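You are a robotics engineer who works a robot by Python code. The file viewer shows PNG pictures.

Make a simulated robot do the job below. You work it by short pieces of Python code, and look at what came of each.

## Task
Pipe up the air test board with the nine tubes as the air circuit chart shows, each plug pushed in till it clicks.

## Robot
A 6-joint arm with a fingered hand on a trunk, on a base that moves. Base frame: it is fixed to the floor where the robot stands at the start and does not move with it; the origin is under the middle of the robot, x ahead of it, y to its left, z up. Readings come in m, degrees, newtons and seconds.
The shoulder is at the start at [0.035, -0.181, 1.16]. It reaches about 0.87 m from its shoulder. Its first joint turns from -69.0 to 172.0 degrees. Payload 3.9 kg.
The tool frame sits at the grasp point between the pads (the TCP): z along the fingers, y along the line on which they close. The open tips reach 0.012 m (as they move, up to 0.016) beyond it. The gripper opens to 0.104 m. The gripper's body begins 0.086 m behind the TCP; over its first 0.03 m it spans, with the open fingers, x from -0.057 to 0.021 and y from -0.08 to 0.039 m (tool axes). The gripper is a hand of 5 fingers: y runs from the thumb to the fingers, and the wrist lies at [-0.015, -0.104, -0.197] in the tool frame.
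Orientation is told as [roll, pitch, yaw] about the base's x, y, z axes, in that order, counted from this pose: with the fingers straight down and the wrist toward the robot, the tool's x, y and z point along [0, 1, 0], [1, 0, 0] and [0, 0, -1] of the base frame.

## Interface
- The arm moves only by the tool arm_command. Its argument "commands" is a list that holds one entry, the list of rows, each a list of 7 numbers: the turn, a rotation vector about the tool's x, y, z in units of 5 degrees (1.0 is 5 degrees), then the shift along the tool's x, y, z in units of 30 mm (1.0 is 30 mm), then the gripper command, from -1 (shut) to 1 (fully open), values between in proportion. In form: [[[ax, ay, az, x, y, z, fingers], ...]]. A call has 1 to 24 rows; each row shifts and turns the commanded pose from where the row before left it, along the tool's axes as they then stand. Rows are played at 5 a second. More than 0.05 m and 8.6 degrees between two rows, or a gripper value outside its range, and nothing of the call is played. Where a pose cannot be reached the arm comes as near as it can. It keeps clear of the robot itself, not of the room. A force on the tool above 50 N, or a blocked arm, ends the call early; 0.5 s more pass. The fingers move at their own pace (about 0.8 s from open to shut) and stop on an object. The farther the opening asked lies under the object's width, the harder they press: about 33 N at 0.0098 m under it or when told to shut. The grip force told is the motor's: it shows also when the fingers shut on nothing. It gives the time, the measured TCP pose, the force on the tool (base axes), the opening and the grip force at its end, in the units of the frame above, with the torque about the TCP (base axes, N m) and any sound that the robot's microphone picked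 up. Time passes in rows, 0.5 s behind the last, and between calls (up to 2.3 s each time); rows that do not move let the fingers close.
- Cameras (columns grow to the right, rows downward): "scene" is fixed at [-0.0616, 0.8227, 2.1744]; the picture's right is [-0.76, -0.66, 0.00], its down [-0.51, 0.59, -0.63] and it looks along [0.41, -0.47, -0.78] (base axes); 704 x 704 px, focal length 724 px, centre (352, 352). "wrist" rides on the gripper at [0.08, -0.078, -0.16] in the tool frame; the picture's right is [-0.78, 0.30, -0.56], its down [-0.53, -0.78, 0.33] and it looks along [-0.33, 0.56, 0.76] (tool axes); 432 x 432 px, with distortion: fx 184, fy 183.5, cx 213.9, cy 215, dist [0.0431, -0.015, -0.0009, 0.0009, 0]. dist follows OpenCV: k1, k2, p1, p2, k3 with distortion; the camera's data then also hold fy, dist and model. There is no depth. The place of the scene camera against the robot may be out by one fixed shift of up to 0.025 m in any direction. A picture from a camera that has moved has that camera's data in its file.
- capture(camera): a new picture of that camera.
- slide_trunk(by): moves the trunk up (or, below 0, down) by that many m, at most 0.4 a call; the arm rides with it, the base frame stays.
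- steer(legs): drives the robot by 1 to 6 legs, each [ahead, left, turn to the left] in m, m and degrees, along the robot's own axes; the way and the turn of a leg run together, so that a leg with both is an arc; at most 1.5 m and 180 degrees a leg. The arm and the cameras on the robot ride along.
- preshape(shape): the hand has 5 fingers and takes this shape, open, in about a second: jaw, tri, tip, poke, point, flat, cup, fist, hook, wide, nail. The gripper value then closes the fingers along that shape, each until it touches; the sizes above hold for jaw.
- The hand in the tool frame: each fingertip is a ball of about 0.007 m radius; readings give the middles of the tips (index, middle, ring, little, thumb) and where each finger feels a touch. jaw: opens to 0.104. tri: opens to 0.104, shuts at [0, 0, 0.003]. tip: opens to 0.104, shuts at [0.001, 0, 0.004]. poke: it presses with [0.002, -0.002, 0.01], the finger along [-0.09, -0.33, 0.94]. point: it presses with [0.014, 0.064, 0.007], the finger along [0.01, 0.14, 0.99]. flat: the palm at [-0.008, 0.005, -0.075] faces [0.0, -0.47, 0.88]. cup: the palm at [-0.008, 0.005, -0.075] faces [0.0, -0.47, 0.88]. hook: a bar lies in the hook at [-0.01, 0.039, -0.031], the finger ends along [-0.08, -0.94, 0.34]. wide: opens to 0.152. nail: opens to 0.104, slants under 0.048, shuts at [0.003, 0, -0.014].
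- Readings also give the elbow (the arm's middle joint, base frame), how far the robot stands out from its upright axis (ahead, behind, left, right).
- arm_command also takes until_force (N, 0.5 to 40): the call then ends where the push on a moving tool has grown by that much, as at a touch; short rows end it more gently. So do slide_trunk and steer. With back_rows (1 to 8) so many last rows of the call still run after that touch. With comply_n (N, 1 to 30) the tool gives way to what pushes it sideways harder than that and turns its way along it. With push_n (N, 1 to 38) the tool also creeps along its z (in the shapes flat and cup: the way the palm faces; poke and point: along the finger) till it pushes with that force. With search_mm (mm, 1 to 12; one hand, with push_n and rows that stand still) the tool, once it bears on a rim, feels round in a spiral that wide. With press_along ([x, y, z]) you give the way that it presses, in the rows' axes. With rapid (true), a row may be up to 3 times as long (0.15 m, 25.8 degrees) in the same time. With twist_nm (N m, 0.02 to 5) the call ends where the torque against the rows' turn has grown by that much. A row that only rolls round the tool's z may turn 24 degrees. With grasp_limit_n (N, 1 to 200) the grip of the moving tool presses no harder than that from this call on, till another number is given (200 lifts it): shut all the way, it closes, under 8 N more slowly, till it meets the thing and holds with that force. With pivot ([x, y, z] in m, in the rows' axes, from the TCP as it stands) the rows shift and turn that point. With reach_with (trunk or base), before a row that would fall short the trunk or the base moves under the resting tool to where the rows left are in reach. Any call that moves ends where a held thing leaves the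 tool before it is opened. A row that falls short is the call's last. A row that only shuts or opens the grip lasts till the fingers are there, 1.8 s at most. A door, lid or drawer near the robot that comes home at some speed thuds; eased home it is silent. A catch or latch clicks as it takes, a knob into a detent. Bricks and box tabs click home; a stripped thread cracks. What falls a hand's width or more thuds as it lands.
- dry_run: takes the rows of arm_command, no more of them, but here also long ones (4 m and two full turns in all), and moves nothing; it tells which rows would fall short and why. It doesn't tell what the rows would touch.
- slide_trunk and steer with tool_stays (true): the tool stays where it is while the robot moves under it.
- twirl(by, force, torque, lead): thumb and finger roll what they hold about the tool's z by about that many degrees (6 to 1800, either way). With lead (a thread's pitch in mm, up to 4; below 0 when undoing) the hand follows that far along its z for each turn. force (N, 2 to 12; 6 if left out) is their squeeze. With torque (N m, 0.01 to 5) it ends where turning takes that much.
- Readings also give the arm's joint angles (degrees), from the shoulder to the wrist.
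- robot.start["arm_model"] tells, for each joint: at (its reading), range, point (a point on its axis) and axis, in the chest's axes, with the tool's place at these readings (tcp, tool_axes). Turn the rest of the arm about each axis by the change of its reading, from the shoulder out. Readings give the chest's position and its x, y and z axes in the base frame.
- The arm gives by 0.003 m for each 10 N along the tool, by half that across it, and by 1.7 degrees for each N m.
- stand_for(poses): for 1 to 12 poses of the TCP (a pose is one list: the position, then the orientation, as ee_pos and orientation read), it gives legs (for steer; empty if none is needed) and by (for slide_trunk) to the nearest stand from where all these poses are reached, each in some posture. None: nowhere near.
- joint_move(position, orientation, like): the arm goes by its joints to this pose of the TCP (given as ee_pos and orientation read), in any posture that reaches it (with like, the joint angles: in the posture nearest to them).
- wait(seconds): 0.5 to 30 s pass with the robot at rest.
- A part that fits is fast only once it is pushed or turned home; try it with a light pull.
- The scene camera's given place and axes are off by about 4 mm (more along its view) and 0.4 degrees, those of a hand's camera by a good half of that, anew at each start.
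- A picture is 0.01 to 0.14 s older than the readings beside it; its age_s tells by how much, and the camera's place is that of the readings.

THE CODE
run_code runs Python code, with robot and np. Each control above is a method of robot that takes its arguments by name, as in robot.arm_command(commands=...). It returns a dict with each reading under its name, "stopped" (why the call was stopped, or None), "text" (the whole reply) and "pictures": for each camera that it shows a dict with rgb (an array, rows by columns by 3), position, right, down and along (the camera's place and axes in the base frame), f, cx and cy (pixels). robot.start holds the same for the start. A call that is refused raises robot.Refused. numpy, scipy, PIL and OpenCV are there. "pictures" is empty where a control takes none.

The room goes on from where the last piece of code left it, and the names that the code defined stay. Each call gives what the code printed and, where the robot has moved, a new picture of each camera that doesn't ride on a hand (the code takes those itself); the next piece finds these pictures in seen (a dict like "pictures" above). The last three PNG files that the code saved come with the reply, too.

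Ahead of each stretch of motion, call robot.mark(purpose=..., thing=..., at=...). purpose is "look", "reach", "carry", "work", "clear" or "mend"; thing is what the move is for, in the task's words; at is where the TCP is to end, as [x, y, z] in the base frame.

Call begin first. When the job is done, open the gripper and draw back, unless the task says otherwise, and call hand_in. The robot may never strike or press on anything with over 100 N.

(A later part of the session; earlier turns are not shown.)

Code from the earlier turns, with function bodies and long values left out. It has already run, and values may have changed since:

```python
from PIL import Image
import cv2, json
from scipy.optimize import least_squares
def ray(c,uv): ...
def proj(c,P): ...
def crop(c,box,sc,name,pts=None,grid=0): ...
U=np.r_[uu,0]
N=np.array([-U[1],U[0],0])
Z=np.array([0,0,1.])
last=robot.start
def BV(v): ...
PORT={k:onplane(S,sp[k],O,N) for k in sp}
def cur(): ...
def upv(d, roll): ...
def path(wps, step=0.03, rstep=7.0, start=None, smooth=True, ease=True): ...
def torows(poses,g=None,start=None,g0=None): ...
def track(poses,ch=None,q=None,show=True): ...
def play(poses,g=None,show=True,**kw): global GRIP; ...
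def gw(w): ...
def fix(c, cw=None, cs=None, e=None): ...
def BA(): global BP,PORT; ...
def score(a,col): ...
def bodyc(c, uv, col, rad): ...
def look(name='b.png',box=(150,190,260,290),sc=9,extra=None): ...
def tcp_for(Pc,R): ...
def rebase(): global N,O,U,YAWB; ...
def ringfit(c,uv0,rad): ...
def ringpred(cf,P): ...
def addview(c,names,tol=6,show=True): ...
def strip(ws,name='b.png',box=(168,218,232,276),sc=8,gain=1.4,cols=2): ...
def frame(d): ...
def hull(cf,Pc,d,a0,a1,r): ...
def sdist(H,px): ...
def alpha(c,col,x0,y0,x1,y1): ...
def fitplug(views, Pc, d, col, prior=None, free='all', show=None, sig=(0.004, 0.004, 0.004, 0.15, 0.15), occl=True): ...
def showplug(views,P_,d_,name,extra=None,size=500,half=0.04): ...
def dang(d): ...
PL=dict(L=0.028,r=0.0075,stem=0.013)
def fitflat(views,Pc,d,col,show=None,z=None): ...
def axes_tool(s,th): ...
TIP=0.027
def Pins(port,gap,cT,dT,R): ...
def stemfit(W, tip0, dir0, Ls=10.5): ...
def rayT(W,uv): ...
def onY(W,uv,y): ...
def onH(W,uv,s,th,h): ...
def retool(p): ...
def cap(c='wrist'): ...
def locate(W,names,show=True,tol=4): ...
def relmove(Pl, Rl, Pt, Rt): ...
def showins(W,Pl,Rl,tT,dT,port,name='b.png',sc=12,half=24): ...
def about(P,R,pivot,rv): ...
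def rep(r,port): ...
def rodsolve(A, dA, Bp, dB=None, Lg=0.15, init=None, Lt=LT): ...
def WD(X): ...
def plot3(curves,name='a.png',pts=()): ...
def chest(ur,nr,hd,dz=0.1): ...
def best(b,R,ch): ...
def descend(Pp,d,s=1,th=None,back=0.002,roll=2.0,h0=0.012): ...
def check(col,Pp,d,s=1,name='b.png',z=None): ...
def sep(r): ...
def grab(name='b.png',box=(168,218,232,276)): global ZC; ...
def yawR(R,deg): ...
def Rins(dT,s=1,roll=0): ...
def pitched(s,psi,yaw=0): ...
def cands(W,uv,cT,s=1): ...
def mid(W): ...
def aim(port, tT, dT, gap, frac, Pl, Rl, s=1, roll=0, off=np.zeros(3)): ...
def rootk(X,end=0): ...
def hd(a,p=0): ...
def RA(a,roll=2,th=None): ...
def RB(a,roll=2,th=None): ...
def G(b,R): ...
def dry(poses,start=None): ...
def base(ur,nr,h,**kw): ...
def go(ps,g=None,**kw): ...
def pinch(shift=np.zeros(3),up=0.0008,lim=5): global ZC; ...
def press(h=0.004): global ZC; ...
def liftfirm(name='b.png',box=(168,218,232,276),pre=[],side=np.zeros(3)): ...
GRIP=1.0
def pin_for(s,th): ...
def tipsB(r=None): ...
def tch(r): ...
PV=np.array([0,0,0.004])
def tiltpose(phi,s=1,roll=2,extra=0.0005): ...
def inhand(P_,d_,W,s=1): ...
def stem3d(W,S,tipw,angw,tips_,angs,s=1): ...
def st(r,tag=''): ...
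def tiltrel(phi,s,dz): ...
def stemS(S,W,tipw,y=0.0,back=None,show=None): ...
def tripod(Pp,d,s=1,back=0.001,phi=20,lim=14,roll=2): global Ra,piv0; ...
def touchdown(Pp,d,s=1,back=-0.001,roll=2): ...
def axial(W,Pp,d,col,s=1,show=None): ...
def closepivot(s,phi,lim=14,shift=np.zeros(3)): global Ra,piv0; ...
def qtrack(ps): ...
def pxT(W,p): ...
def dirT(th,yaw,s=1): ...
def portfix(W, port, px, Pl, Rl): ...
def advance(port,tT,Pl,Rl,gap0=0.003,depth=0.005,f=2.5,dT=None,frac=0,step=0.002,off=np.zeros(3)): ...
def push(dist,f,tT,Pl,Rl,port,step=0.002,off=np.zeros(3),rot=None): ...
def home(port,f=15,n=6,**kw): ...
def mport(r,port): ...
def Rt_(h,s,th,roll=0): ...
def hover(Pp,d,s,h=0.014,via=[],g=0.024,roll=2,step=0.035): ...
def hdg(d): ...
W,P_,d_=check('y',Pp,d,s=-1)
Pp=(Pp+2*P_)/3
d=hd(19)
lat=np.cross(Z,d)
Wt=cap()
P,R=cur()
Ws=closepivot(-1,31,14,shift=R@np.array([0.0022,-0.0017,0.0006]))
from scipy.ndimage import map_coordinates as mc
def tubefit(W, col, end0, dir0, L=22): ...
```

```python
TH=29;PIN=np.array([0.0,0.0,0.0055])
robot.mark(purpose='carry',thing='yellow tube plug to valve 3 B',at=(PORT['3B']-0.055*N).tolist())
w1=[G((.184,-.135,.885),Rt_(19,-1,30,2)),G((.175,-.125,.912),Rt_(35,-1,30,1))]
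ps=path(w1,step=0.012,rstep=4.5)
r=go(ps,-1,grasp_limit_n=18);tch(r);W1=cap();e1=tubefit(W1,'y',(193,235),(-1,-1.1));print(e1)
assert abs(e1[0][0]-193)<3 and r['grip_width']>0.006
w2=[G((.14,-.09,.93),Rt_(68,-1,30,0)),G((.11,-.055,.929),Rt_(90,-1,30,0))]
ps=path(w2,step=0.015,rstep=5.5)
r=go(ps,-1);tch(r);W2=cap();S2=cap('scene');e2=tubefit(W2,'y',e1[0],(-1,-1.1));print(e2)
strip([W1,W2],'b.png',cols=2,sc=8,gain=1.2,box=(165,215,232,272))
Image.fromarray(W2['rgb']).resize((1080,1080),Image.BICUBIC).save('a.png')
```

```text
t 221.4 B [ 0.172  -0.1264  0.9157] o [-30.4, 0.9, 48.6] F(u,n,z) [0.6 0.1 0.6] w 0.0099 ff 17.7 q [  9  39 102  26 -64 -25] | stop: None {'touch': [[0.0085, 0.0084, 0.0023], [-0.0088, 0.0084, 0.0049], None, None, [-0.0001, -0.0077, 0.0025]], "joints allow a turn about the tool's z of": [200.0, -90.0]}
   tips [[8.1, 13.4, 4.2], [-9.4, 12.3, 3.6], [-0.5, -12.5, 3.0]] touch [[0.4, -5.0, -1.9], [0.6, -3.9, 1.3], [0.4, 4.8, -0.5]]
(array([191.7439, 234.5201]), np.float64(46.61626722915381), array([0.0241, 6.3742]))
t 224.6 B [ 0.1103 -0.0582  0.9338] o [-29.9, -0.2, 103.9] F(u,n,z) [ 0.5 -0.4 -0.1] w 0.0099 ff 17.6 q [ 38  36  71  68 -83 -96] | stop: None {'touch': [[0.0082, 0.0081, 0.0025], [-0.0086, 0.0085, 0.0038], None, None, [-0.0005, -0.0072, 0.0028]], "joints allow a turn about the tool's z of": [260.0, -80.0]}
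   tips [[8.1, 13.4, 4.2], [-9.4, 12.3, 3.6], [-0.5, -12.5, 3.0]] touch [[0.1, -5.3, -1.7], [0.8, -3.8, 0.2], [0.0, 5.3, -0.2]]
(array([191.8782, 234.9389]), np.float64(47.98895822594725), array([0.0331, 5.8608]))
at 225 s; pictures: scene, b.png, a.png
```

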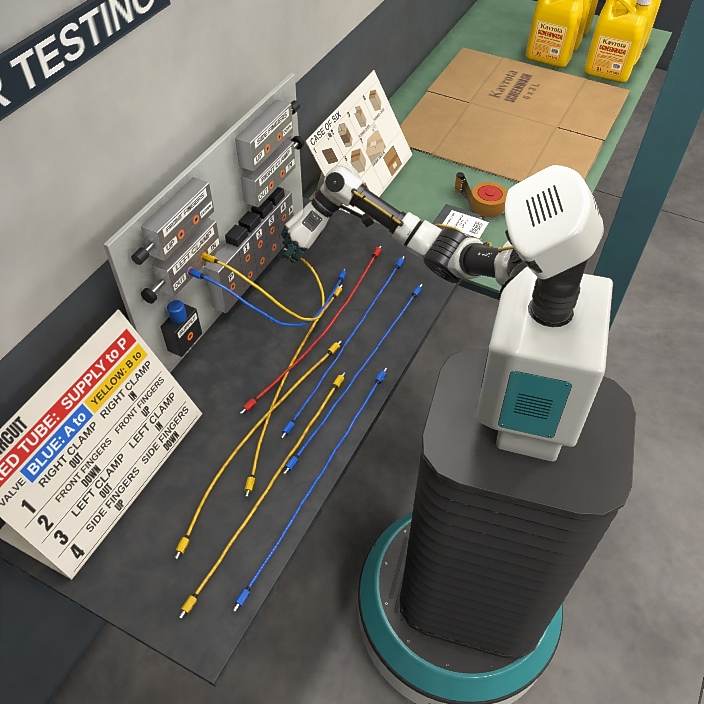

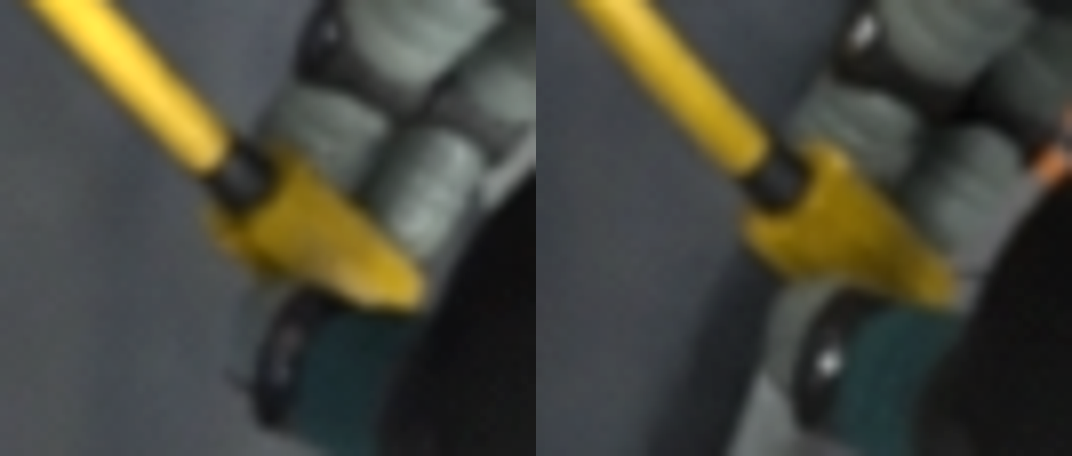

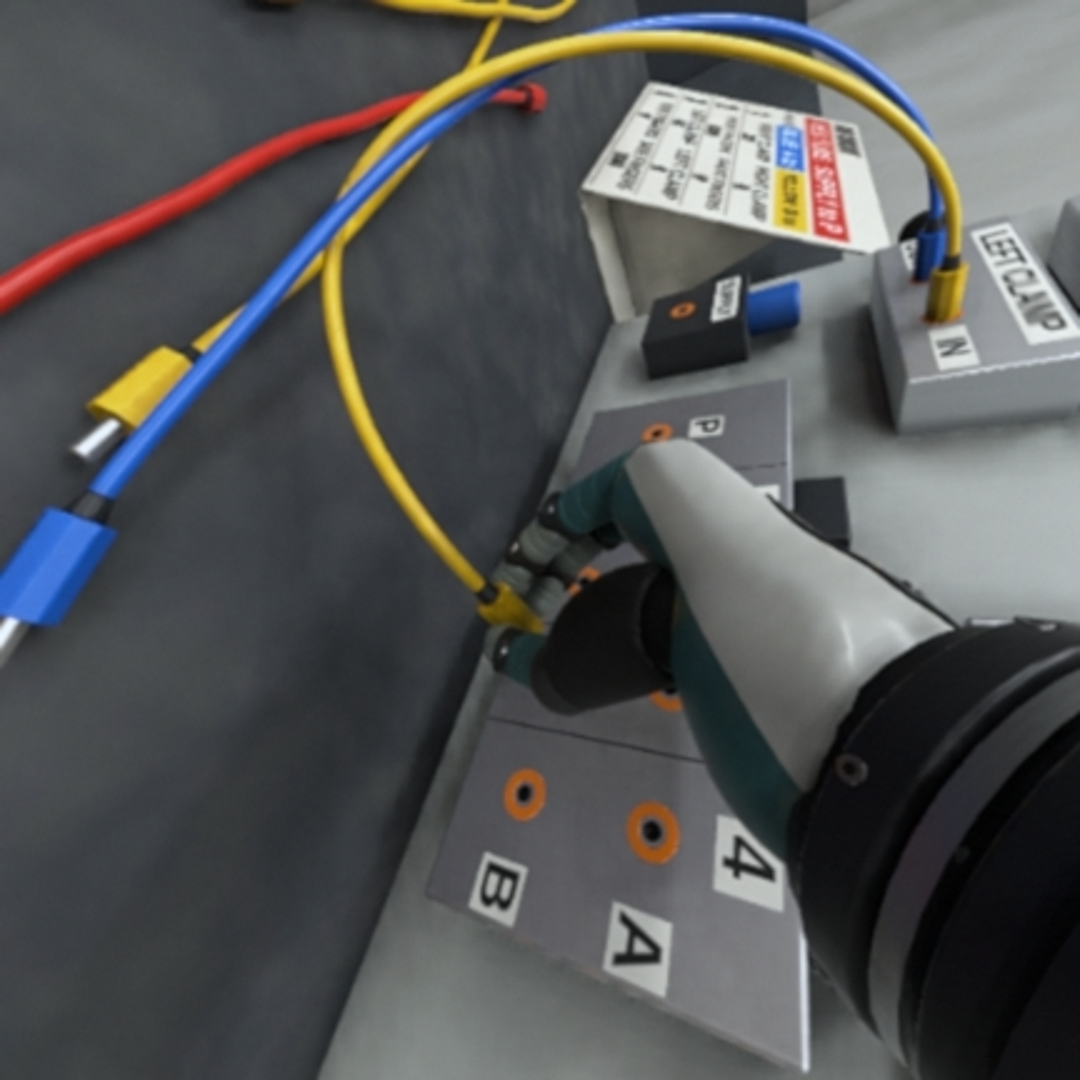

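```python
Pl,Rl=locate(W2,['4A','4B','P','SUP'])
Sf=fix(S2);dT=dirT(26,0,-1);tT=np.array([0,0.0003,0.0055])+TIP*dT
uv=proj(Sf,Pl+Rl@tT)[0];print(uv)
box=(int(uv[0])-20,int(uv[1])-35,int(uv[0])+40,int(uv[1])+20)
a=crop(Sf,box,14,None,pts=[uv,proj(Sf,PORT['3B'])[0]]+list(proj(Sf,Pl+np.array(last['fingertips'])@Rl.T)),grid=5)
Image.fromarray(np.clip(a*1.5,0,255).astype(np.uint8)).save('a.png')
def showB(W,c,dT,name='b.png',box=(178,218,228,262),sc=14,gain=1.3):
    a=np.ascontiguousarray(np.clip(crop(W,box,sc,None)*gain,0,255).astype(np.uint8));cf=fix(W)
    T=lambda H:np.round(((H+.5-box[:2])*sc-.5)).astype(np.int32)
    P_=W['tcp']+W['R']@c;d_=W['R']@dT
    for H in (hull(cf,P_,d_,-PL['L']/2,PL['L']/2,0.007),hull(cf,P_,d_,PL['L']/2,TIP,0.003),hull(cf,P_,d_,-0.04,-0.022,0.003)): cv2.polylines(a,[T(H)],True,(0,255,0),1)
    if name: Image.fromarray(a).save(name)
    return a
Image.fromarray(np.hstack([showB(Ws[0],np.array([0,0,.0055]),dirT(0,-1,-1),None),showB(W2,np.array([0,0.0003,.0055]),dT,None)])).save('b.png')
```

```text
4A ([1.98, 1.12], np.float64(1.13)); 4B ([1.35, 0.86], np.float64(1.16)); P ([1.0, 0.1], np.float64(1.17)); SUP ([0.4, 1.0], np.float64(1.68)); 
loc-read [-0.0002 -0.0003 -0.0015] rms px 0.23
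[283.4589 250.183 ]
at 225 s; pictures: a.png, b.png
```

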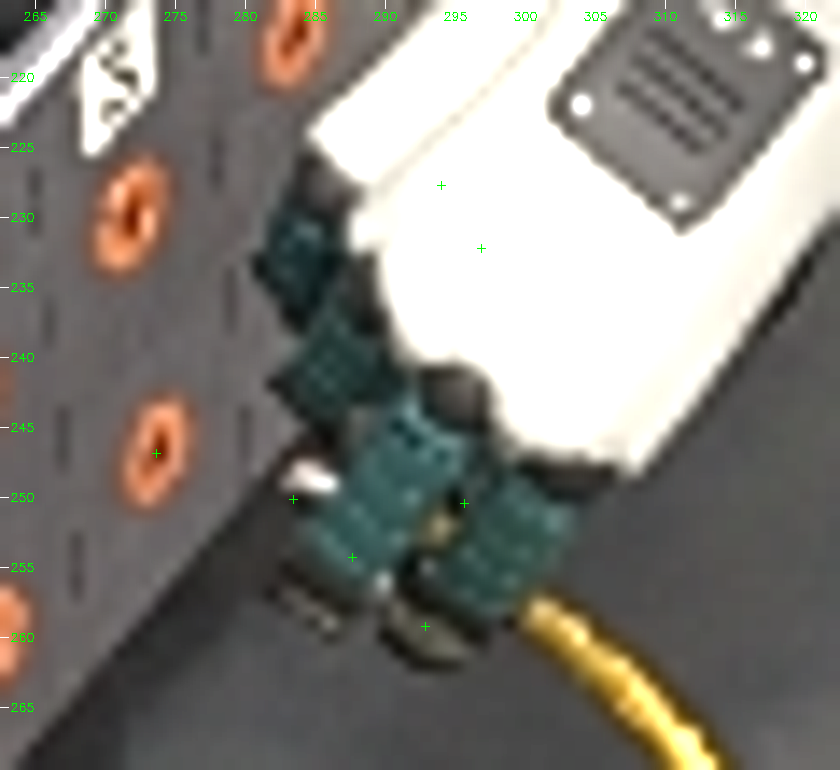

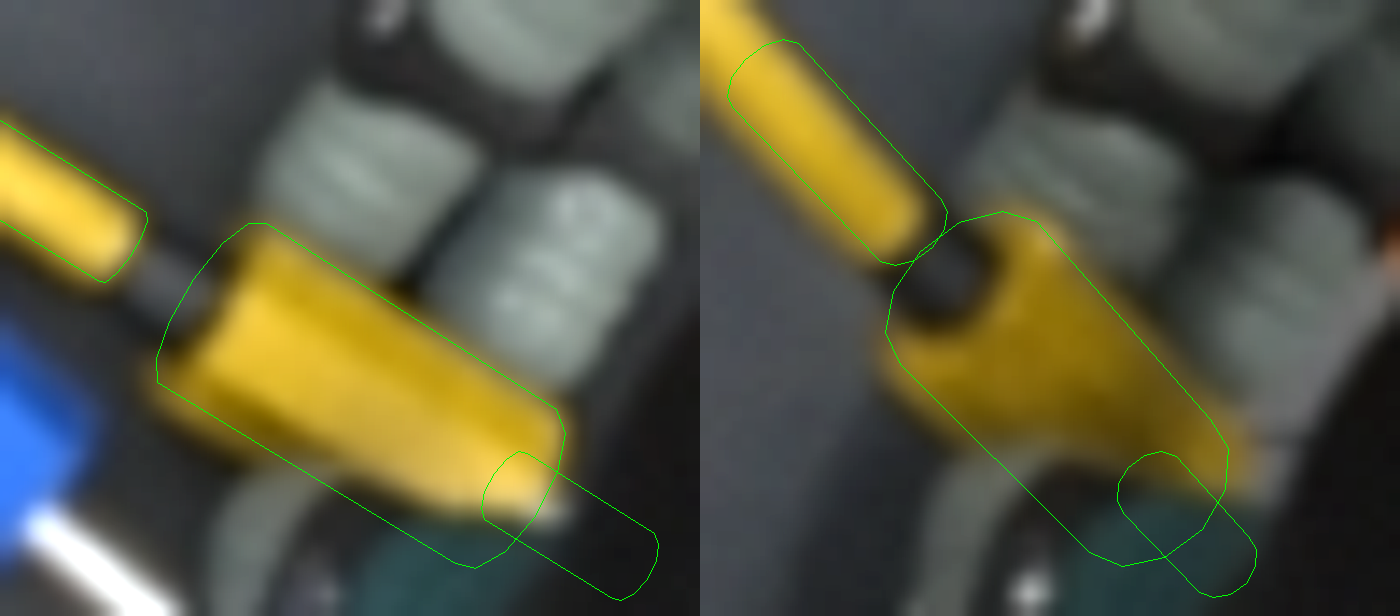

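```python
Pl3=np.array(Pl)
def solveB(W,S,Pl,Rl,end,ang,tipS=None,corner=None,prior=(0,0.0003,0.0055,26,0),sg=(.0008,.0006,.001,8,3.0)):
    Sf=fix(S) if S is not None else None
    def f(x):
        c=x[:3];dT=dirT(x[3],x[4],-1);p=pxT(W,[c-0.0222*dT,c-0.036*dT]);v=p[0]-p[1]
        r=[(x-np.array(prior))/np.array(sg),(p[0]-end)/0.35,[(np.degrees(np.arctan2(v[1],v[0]))-ang)/3.0]]
        if tipS is not None: r.append((proj(Sf,Pl+Rl@(c+TIP*dT))[0]-tipS)/0.45)
        if corner is not None:
            H=hull(fix(W),W['tcp']+W['R']@c,W['R']@dT,-PL['L']/2,PL['L']/2,0.007);r.append([(H[:,0].max()+0.3-corner)/0.5])
        return np.concatenate(r)
    s_=least_squares(f,np.array(prior,float),x_scale=sg);x=s_.x;dT=dirT(x[3],x[4],-1)
    print('c',np.round(x[:3]*1000,1),'theta %.1f yaw %.1f'%(x[3],x[4]),'tip',np.round((x[:3]+TIP*dT)*1000,1),'res',np.round(s_.fun[5:],1));return x[:3],dT
c,dT=solveB(W2,S2,Pl,Rl,e2[0],e2[1]-2,None,216.8)
c,dT=solveB(W2,S2,Pl,Rl,e2[0],e2[1]-2,np.array([283.2,248.3]),216.8)
showB(W2,c,dT)
tT=c+TIP*dT;print('tip-port',BV(Pl+Rl@tT-PORT['3B']))
for nm,px,xs in (('little',(283.5,235),(-.036,-.040,-.044)),('ring',(285,243),(-.022,-.026,-.03)),('littleMCP',(286,227),(-.042,-.047))):
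    o,dr=ray(Sf,px);o=Rl.T@(o-Pl);dr=Rl.T@dr
    print(nm,[np.round((o+dr*(x-o[0])/dr[0])*1000).tolist() for x in xs])
print(proj(Sf,Pl+Rl@tT+0.001*np.array([U,N,Z]))-proj(Sf,Pl+Rl@tT))
```

```text
c [-0.7  0.   5.4] theta 23.0 yaw 1.2 tip [-25.6   0.5  15.9] res [ 0.1 -0.4 -1.  -0.6]
c [-1.2 -0.4  5.4] theta 21.0 yaw -0.9 tip [-26.4  -0.8  15.1] res [-0.1 -0.6 -0.7  0.3  1.4  0.2]
tip-port [ 0.0009 -0.0281  0.0046]
little [[-36.0, 160.0, -230.0], [-40.0, 98.0, -152.0], [-44.0, 36.0, -74.0]]
ring [[-22.0, 191.0, -253.0], [-26.0, 114.0, -154.0], [-30.0, 36.0, -55.0]]
littleMCP [[-42.0, 153.0, -247.0], [-47.0, 82.0, -159.0]]
[[ 0.2077 -0.2431]
 [-0.3452 -0.1284]
 [-0.028  -0.299 ]]
at 225 s; pictures: b.png
```

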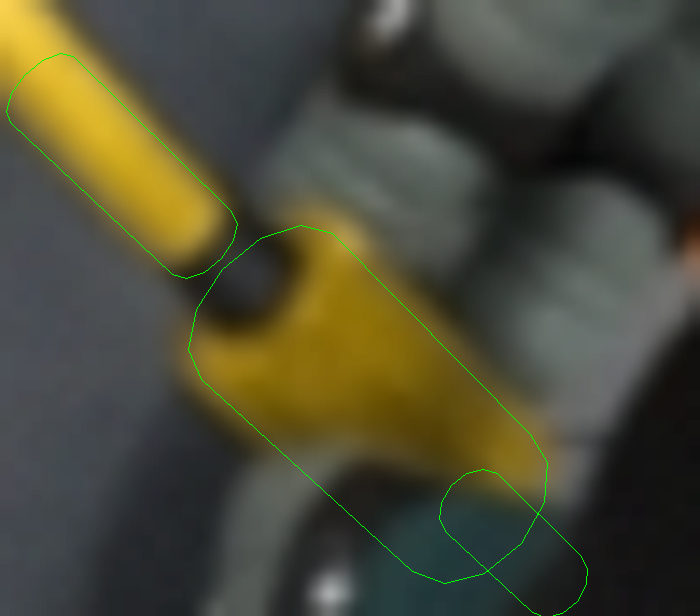

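```python
Pt,Rt=aim('3B',tT,dT,0.006,0.0,Pl,Rl)
r=go(path([(Pt,Rt)],step=0.008,rstep=3,ease=False),-1,until_force=3);tch(r);print(r.get('touch'))
W3=cap();S3=cap('scene');Pl,Rl=locate(W3,['4A','4B','P']);e3=tubefit(W3,'y',e2[0],(-1,-1.1));print(e3)
def sceneB(S,Pl,Rl,tT,port,name='a.png'):
    Sf=fix(S);uv=proj(Sf,Pl+Rl@tT)[0];box=(int(uv[0])-16,int(uv[1])-24,int(uv[0])+24,int(uv[1])+14);sc=20
    a=np.ascontiguousarray(np.clip(crop(Sf,box,sc,None,pts=[uv],grid=2)*1.4,0,255).astype(np.uint8))
    q=np.round((proj(Sf,np.array([PORT[port],PORT[port]-0.03*N]))+.5-box[:2])*sc).astype(int);cv2.line(a,tuple(map(int,q[0])),tuple(map(int,q[1])),(255,0,255),1)
    Image.fromarray(a).save(name);print('pred tip px',uv,'port px',proj(Sf,PORT[port])[0])
sceneB(S3,Pl,Rl,tT,'3B');print('tip-port',BV(Pl+Rl@tT-PORT['3B']))
showB(W3,c,dT)
```

```text
t 226.0 B [ 0.1088 -0.0356  0.9288] o [-29.9, -0.1, 103.9] F(u,n,z) [ 1.2  0.  -0.4] w 0.0099 ff 17.2 q [  44   34   61   65  -83 -101] | stop: None {'touch': [[0.0077, 0.0078, 0.0034], [-0.008, 0.0081, 0.0039], None, None, [-0.0016, -0.0066, 0.0026]], "joints allow a turn about the tool's z of": [260.0, -40.0]}
   tips [[8.1, 13.4, 4.2], [-9.4, 12.3, 3.6], [-0.6, -12.6, 2.7]] touch [[-0.4, -5.6, -0.8], [1.4, -4.2, 0.3], [-1.0, 6.0, -0.1]]
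[[0.0077, 0.0078, 0.0034], [-0.008, 0.0081, 0.0039], None, None, [-0.0016, -0.0066, 0.0026]]
4A ([3.45, 1.33], np.float64(1.12)); 4B ([2.96, 1.05], np.float64(1.14)); P ([1.81, 0.98], np.float64(1.33)); 
loc-read [ 0.0006 -0.0004 -0.0012] rms px 0.07
(array([192.0495, 235.3228]), np.float64(46.146692696030144), array([0.0283, 5.9985]))
pred tip px [275.6169 247.6401] port px [273.6643 246.9146]
tip-port [ 0.0001 -0.0056 -0.0002]
at 227 s; pictures: scene, a.png, b.png
```

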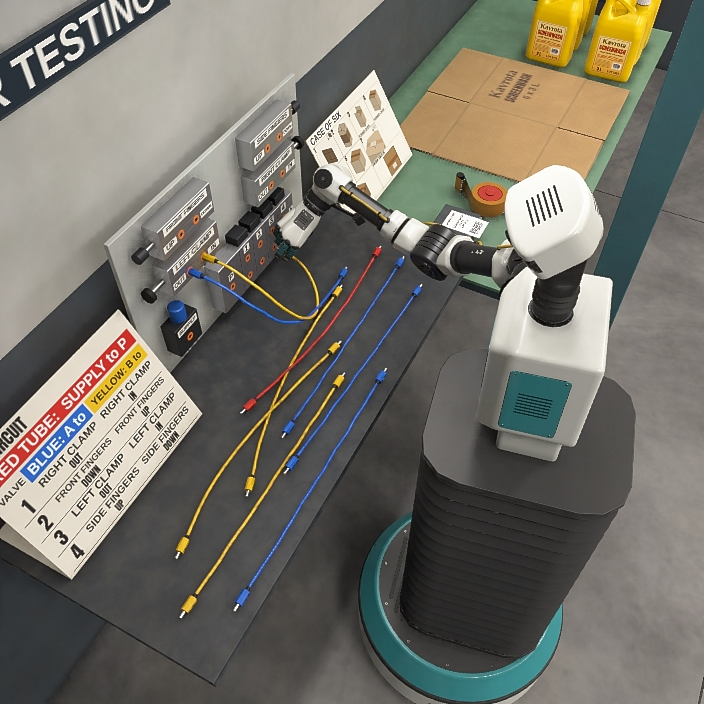

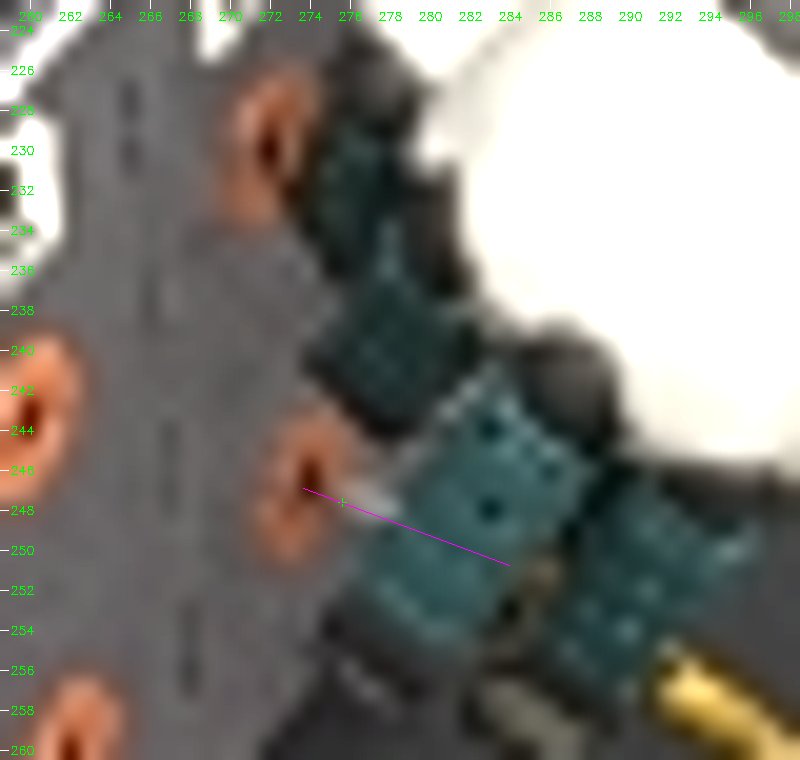

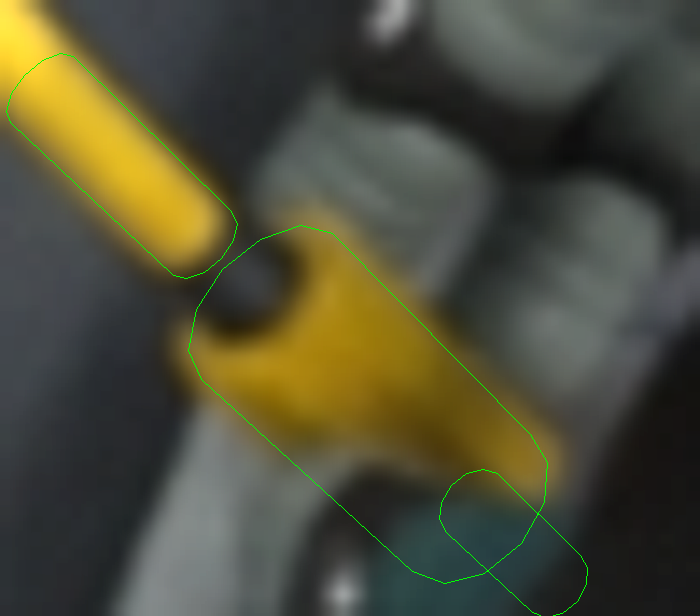

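```python
robot.mark(purpose='work',thing='yellow tube plug into valve 3 B',at=(PORT['3B']-0.018*N).tolist())
Pl,Rl=advance('3B',tT,Pl,Rl,gap0=0.003,depth=0.008,f=4,off=-0.0004*Z);print(last.get('touch'));mport(last,'3B')
W4=cap();S4=cap('scene');sceneB(S4,Pl,Rl,tT,'3B');showB(W4,c,dT)
```

```text
adv z 0.9278 w 8.8 ff 17.9 F [-0.5 -2.  -0.4] stopped in row 6: the force on the tool changed by 
   tips [[8.1, 13.4, 4.2], [-9.6, 12.4, 3.8], [-0.6, -12.6, 2.7]] touch [[0.0, -4.7, -1.9], [0.5, -4.5, 1.1], [-0.4, 5.9, 0.4]]
   tip-port [ 0.0007  0.0016 -0.0013] M [-0.    0.02  0.  ]
[[0.0081, 0.0087, 0.0023], [-0.0091, 0.0079, 0.0049], None, None, [-0.001, -0.0067, 0.0031]]
   tcp-port [ -0.7 -28.4  -0. ] M_port [ 0.01  0.02 -0.01] o [-29.7, -0.2, 103.9] t 229.2 heard None
pred tip px [273.3081 246.9285] port px [273.6643 246.9146]
at 229 s; pictures: scene, a.png, b.png
```

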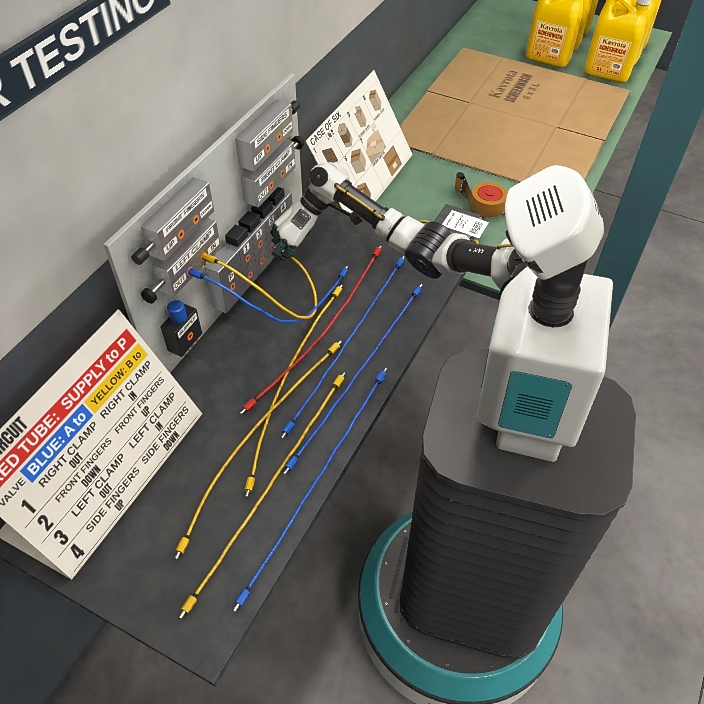

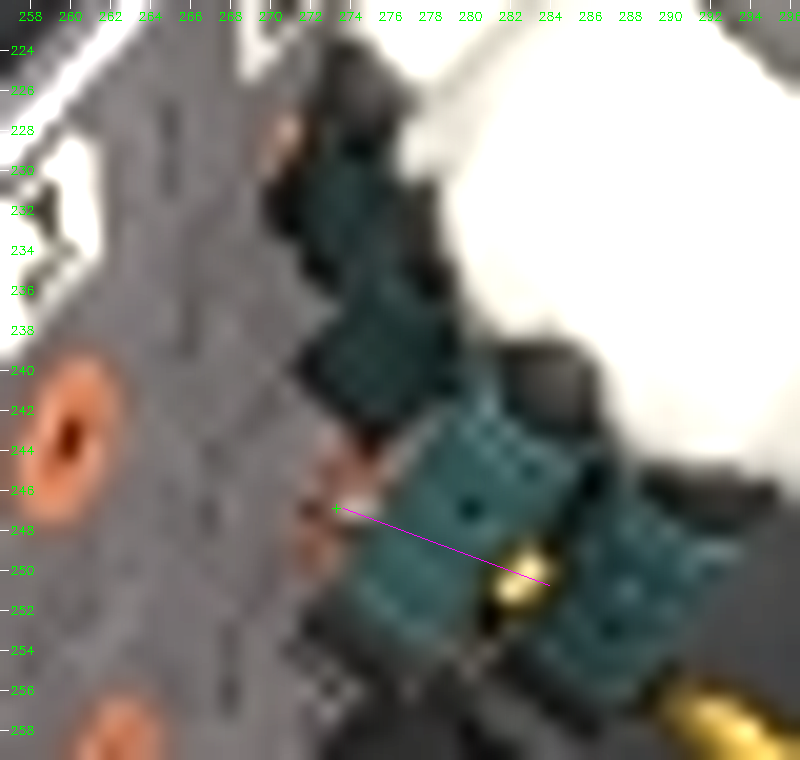

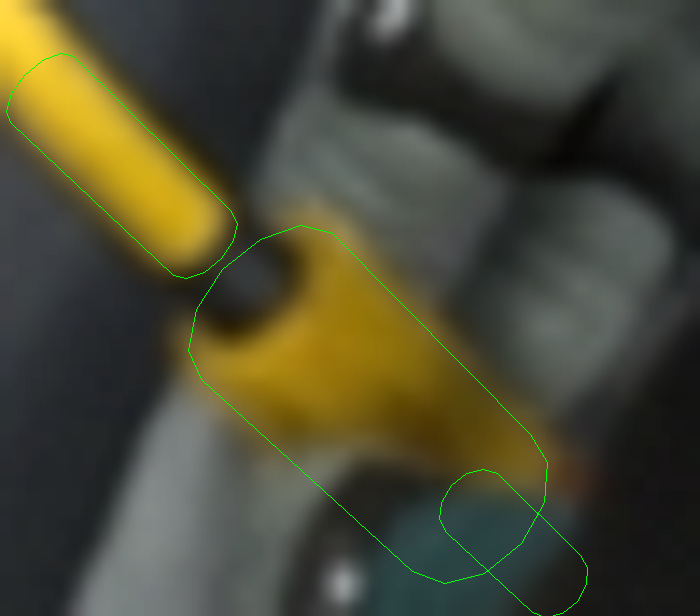

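```python
Pa,Ra_=cur()
ps=[(Pa+N*a/1000+Z*b_/1000,Ra_) for a,b_ in ((1.5,1.2),(3,2.4),(4.5,3.5),(6.5,4.2),(8.5,4.4))]
r=play(ps,-1,until_force=6,show=False);st(r,'push');print(last.get('touch'));mport(last,'3B')
W5=cap();print(tubefit(W5,'y',e2[0],(-1,-1.1)));showB(W5,c,dT)
```

```text
push z 0.9327 w 8.7 ff 18.0 F [ 0.8 -1.6 -0.3] stopped in row 5: the force on the tool changed by 
   tips [[8.9, 12.2, 4.0], [-9.8, 11.6, 3.2], [1.3, -10.1, 3.2]] touch [[-0.5, -3.3, -1.0], [1.0, -4.4, 3.3], [-0.4, 3.7, 0.8]]
[[0.0084, 0.0089, 0.003], [-0.0088, 0.0072, 0.0065], None, None, [0.0009, -0.0064, 0.004]]
   tcp-port [ -1.6 -23.8   4.9] M_port [ 0.08 -0.02  0.04] o [-29.8, -0.1, 103.8] t 230.9 heard None
(array([192.6886, 233.6553]), np.float64(53.17587871193953), array([0.0217, 6.0987]))
at 231 s; pictures: scene, b.png
```

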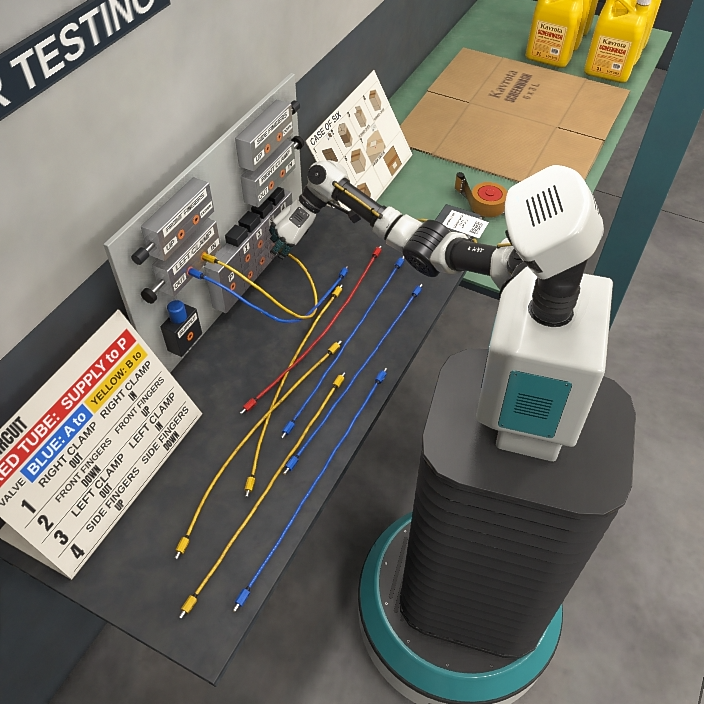

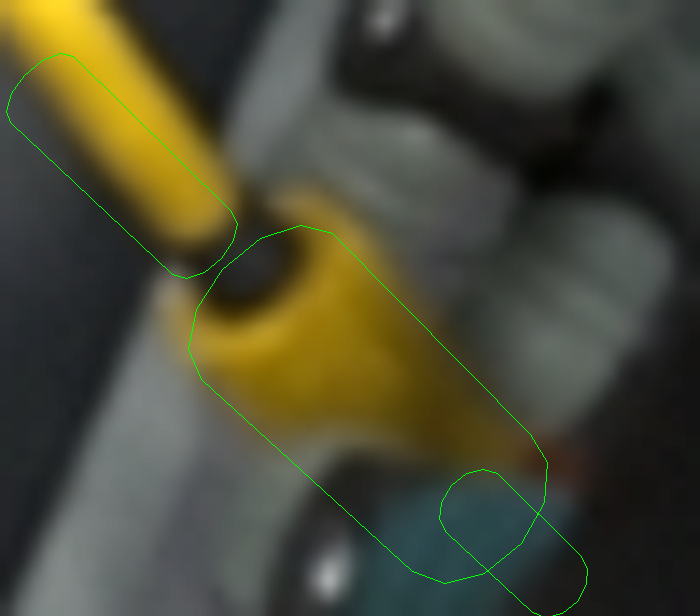

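```python
P,R=cur()
ps=[(P+U*0.001*a-Z*0.001*b_,R) for a,b_ in ((1,.8),(2,1.6),(2.6,2),(3.2,2.2),(3.8,2.4),(4.2,2.4))]
r=play(ps,-1,push_n=14,grasp_limit_n=26,press_along=(R.T@N).tolist(),show=False);st(r,'home');print(r.get('touch'));mport(r,'3B');print(np.round(BV(r['moment']),2),r['fingertips'])
W6=cap();showB(W6,c,dT)
```

```text
home z 0.9330 w 8.2 ff 25.9 F [ -4.7 -12.8   2.1]  
   tips [[11.0, 11.8, 4.1], [-8.3, 11.5, 2.6], [0.7, -10.8, 1.9]] touch [[-1.3, -3.5, -1.5], [-0.3, -3.0, 2.9], [0.6, 4.4, 1.5]]
[[0.0097, 0.0083, 0.0026], [-0.0086, 0.0085, 0.0055], None, [-0.0481, 0.0107, -0.042], [0.0013, -0.0064, 0.0034]]
   tcp-port [  0.2 -22.2   5.2] M_port [ 0.42 -0.09  0.02] o [-30.1, -0.1, 104.2] t 232.3 heard None
[ 0.41 -0.07  0.13] [[0.011, 0.0118, 0.0041], [-0.0083, 0.0115, 0.0026], [-0.0249, -0.0036, -0.0656], [-0.0372, -0.0058, -0.0708], [0.0007, -0.0108, 0.0019]]
at 232 s; pictures: scene, b.png
```

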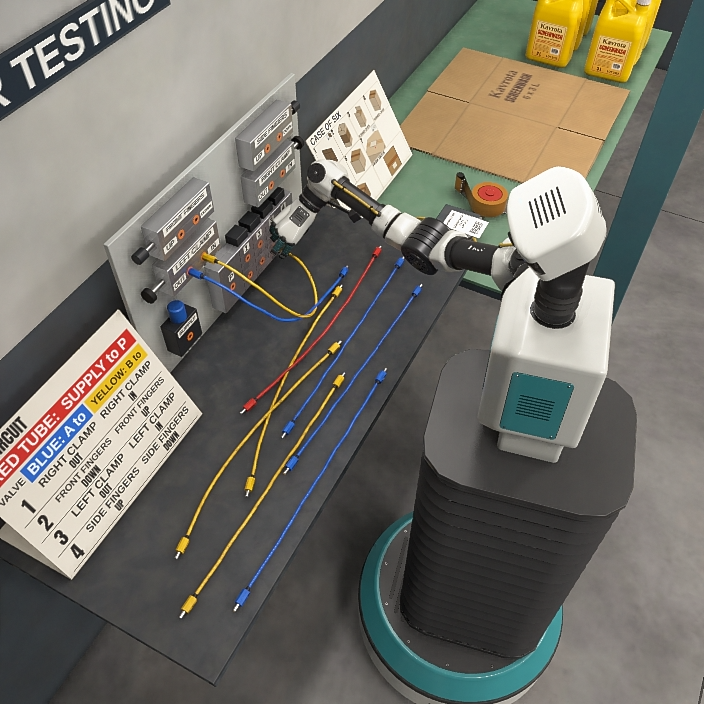

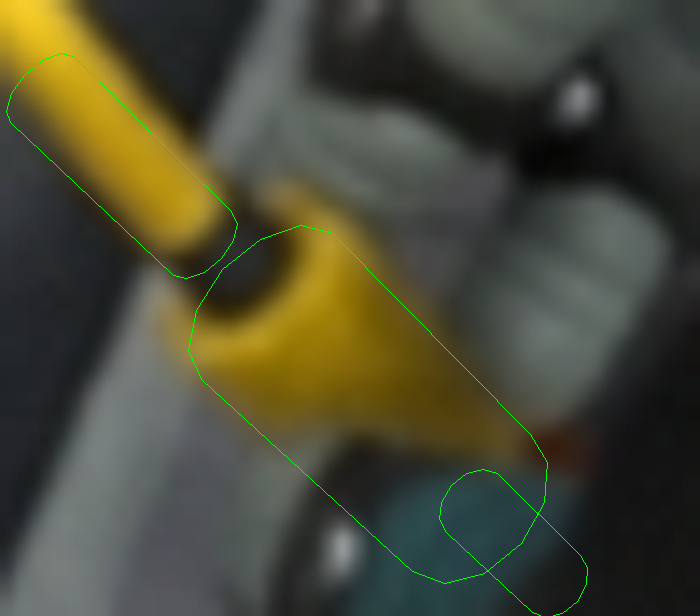

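```python
P,R=cur()
Pm=P-0.006*N-0.002*U
P2,R2=about(P-0.011*N-0.004*U,R,P-0.011*N-0.004*U+R@PV,U*8.0)
print((R2.T@N))
r=play([(Pm,R),(Pm-0.001*N,R),(P2,R2)],[-1,gw(0.020),gw(0.020)],show=False);st(r,'back');mport(r,'3B')
W7=cap();Pl,Rl=locate(W7,['4A','4B','P'])
def plugT(port,depth,Pl,Rl): return Rl.T@(PORT[port]+(depth-TIP)*N-Pl),Rl.T@N
c7,d7=plugT('3B',0.0065,Pl,Rl);print(np.round(c7*1000,1),d7);showB(W7,c7,d7);print(tubefit(W7,'y',pxT(W7,c7-0.0222*d7)[0],(-1,-1.4)),pxT(W7,c7-0.0222*d7))
```

```text
[-0.7869 -0.0077  0.617 ]
back z 0.9298 w 21.6 ff 0.0 F [-0.2  0.1  0.2]  
   tips [[9.2, 17.7, 3.5], [-8.8, 17.7, 2.7], [-0.1, -17.6, 3.3]] touch [None, None, None]
   tcp-port [ -0.6 -28.    2. ] M_port [-0.02  0.01 -0.01] o [-37.7, 0.0, 103.9] t 233.5 heard None
4A ([2.84, 1.29], np.float64(1.13)); 4B ([2.09, 0.95], np.float64(1.12)); P ([1.38, 0.25], np.float64(1.28)); 
loc-read [ 0.0001 -0.0007 -0.0011] rms px 0.07
[-5.9 -0.6  5.7] [-0.7914 -0.0028  0.6113]
(array([196.8413, 237.5934]), np.float64(54.96656673542526), array([0.0363, 5.8078])) [[200.8424 237.8052]]
at 234 s; pictures: scene, b.png
```

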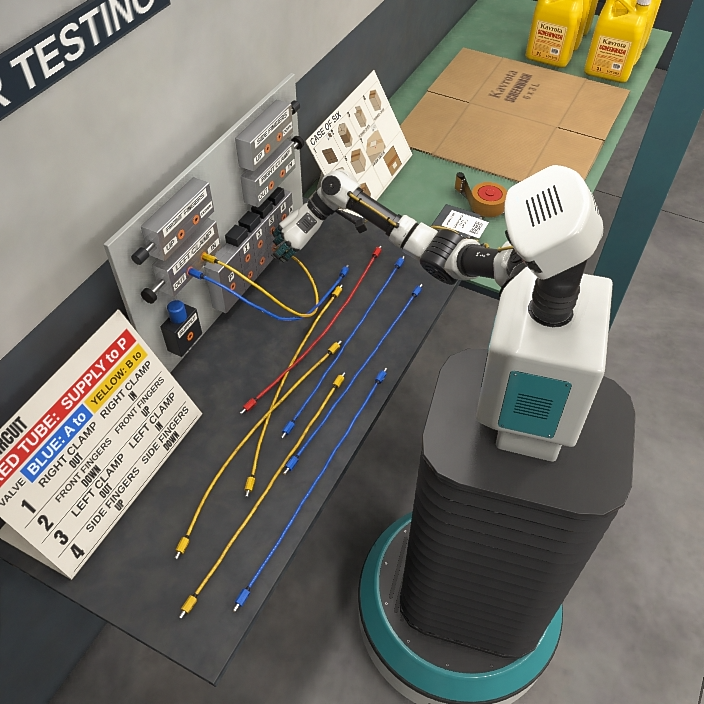

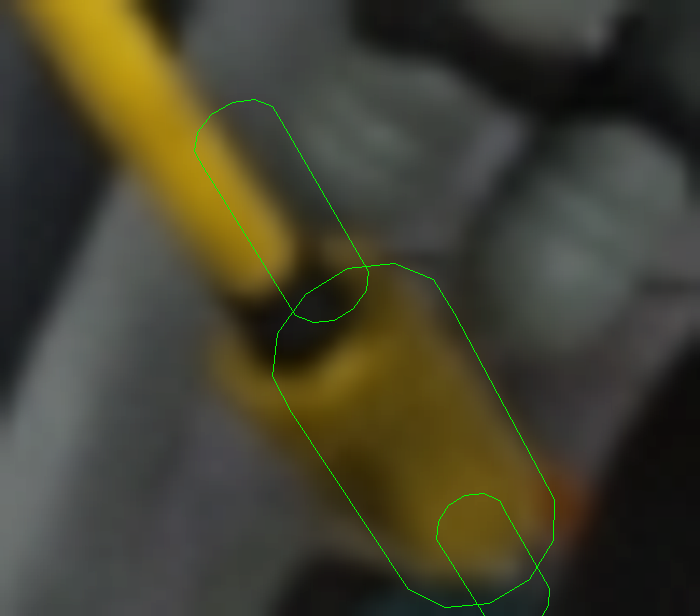

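```python
P,R=cur();P2=P+0.001*N+0.0007*Z+0.0005*U
r=play([(P2,R)]*2,[GRIP,-1],grasp_limit_n=28,show=False);st(r,'close')
def home(port,s,f=19,lat=0.0045,dz=-0.0015,n=7,**kw):
    P,R=cur();k=np.minimum(np.arange(1,n+1)/(n-1),1)
    ps=[(P-s*U*lat*a+Z*dz*min(2*a,1),R) for a in k]
    r=play(ps,-1,push_n=f,press_along=(R.T@N).tolist(),show=False,**kw);st(r,'home');mport(r,port)
    if r.get('touch') and (r['touch'][2] or r['touch'][3]): print('   KNUCKLE',r['touch'][2:4])
    return r
r=home('3B',-1)
W6=cap();crop(W6,(165,205,245,275),9,'b.png')
```

```text
close z 0.9303 w 7.4 ff 27.9 F [0.5 3.3 3.1]  
   tips [[8.8, 11.1, 4.3], [-9.1, 11.1, 2.4], [-1.6, -11.7, 2.4]] touch [[0.8, -3.6, -0.4], [0.5, -4.0, 5.1], [1.8, 4.7, 0.4]]
home z 0.9293 w 8.3 ff 27.9 F [ -3.7 -17.9   3.9]  
   tips [[8.6, 11.7, 4.8], [-11.1, 12.0, 3.9], [1.3, -10.3, 2.2]] touch [[-0.7, -4.1, -0.6], [-0.9, -2.9, 6.6], [0.1, 3.7, 0.8]]
   tcp-port [  2.4 -25.3   1.5] M_port [-0.12 -0.03  0.1 ] o [-37.2, -0.1, 104.5] t 237.3 heard None
at 237 s; pictures: scene, b.png
```

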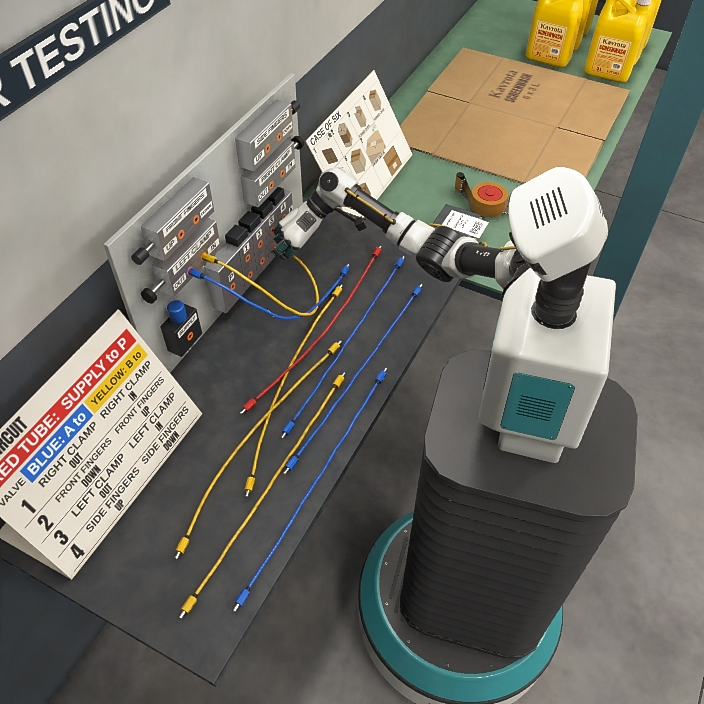

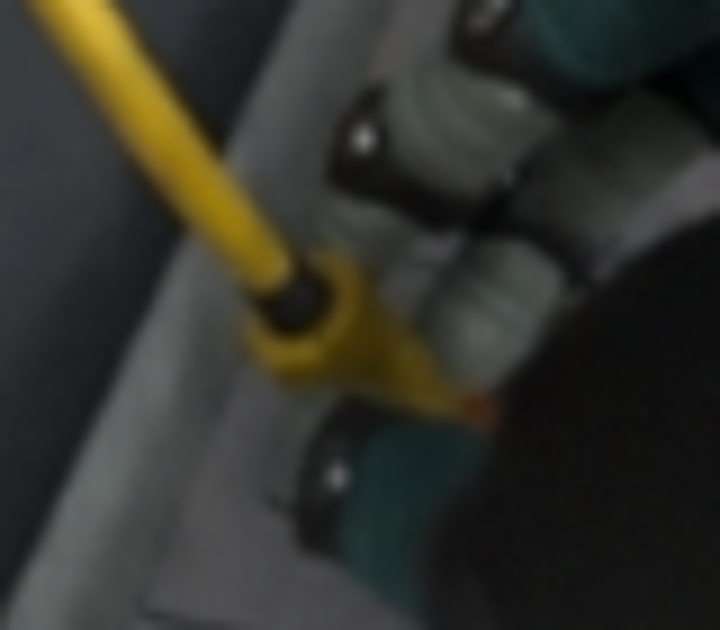

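```python
def square(port,f=19,n=6,gain=1.0,kk=1.15,**kw):
    r=last;P,R=cur();F=np.array(r['wrist_force']);M=BV(np.array(r['moment'])+np.cross(P-PORT[port],F));L=max(-BV(P-PORT[port])[1],0.016)
    du=np.clip(M[2]/L/kk*gain,-5,5)/1000;dz=np.clip(-M[0]/L/kk*gain,-5,5)/1000;print('   du,dz',round(du*1000,1),round(dz*1000,1))
    k=np.minimum(np.arange(1,n+1)/(n-2),1)
    r=play([(P+(U*du+Z*dz)*a,R) for a in k],-1,push_n=f,press_along=(R.T@N).tolist(),show=False,**kw);st(r,'square');mport(r,port)
    if r.get('touch') and (r['touch'][2] or r['touch'][3]): print('   KNUCKLE',r['touch'][2:4])
    return r
r=square('3B')
W6=cap();crop(W6,(165,205,245,275),9,'b.png')
```

```text
du,dz 3.6 4.1
square z 0.9328 w 8.2 ff 28.8 F [ -7.9 -16.6  -0.4]  
   tips [[9.3, 13.8, 5.4], [-11.3, 14.1, 4.4], [0.4, -7.8, 1.2]] touch [[-1.4, -3.8, -1.2], [0.5, -3.5, 5.0], [1.4, 3.3, 1.6]]
   tcp-port [  2.6 -24.8   5. ] M_port [ 0.   -0.03  0.03] o [-37.0, -0.2, 104.6] t 238.7 heard None
at 239 s; pictures: scene, b.png
```

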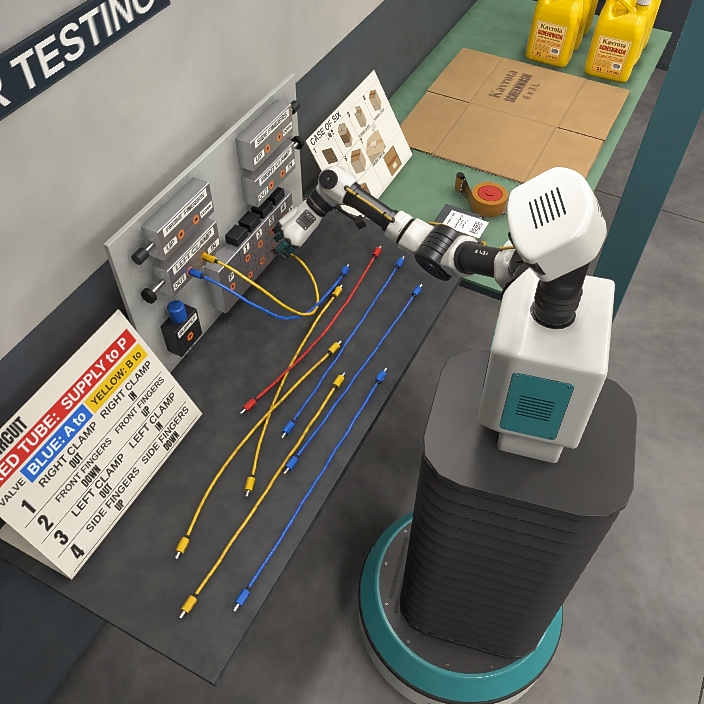

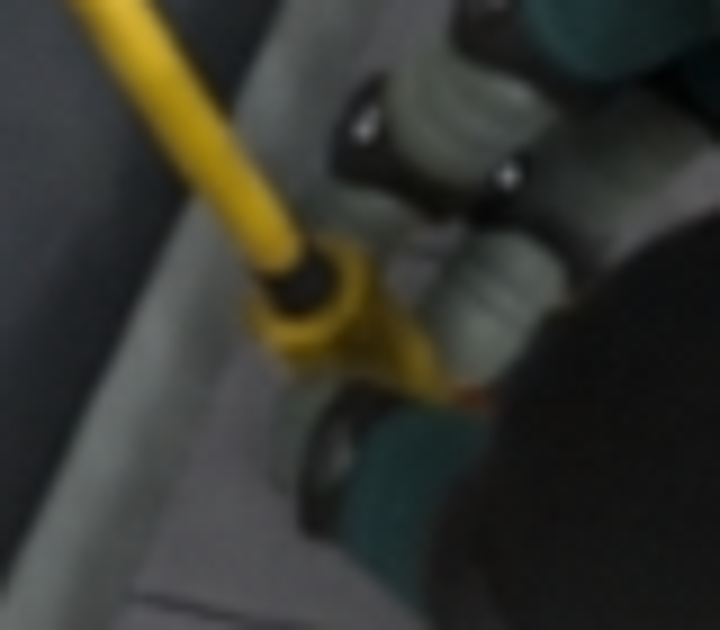

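```python
P,R=cur()
ps=[(P+U*a/1000+Z*b_/1000,R) for a,b_ in ((0,0),(.5,.7),(1.2,0),(.8,-.8),(0,-.5),(.6,.3),(.6,0))]
r=play(ps,-1,push_n=26,grasp_limit_n=200,press_along=(R.T@N).tolist(),show=False);st(r,'push');mport(r,'3B');print(r.get('touch'))
W6=cap();crop(W6,(165,205,245,275),9,'b.png')
```

```text
push z 0.9334 w 8.3 ff 33.0 F [ -9.5 -22.8   3.9]  
   tips [[7.7, 15.6, 5.3], [-7.9, 14.0, 4.6], [2.8, -6.8, 1.9]] touch [[-0.3, -4.5, -0.9], [-1.3, -2.9, 5.3], [0.8, 3.3, -0.6]]
   tcp-port [  4.2 -18.2   5.6] M_port [0.   0.01 0.09] o [-36.9, -0.3, 105.0] t 240.4 heard None
[[0.0074, 0.0111, 0.0044], [-0.0092, 0.0111, 0.0099], None, None, [0.0036, -0.0035, 0.0013]]
at 240 s; pictures: scene, b.png
```

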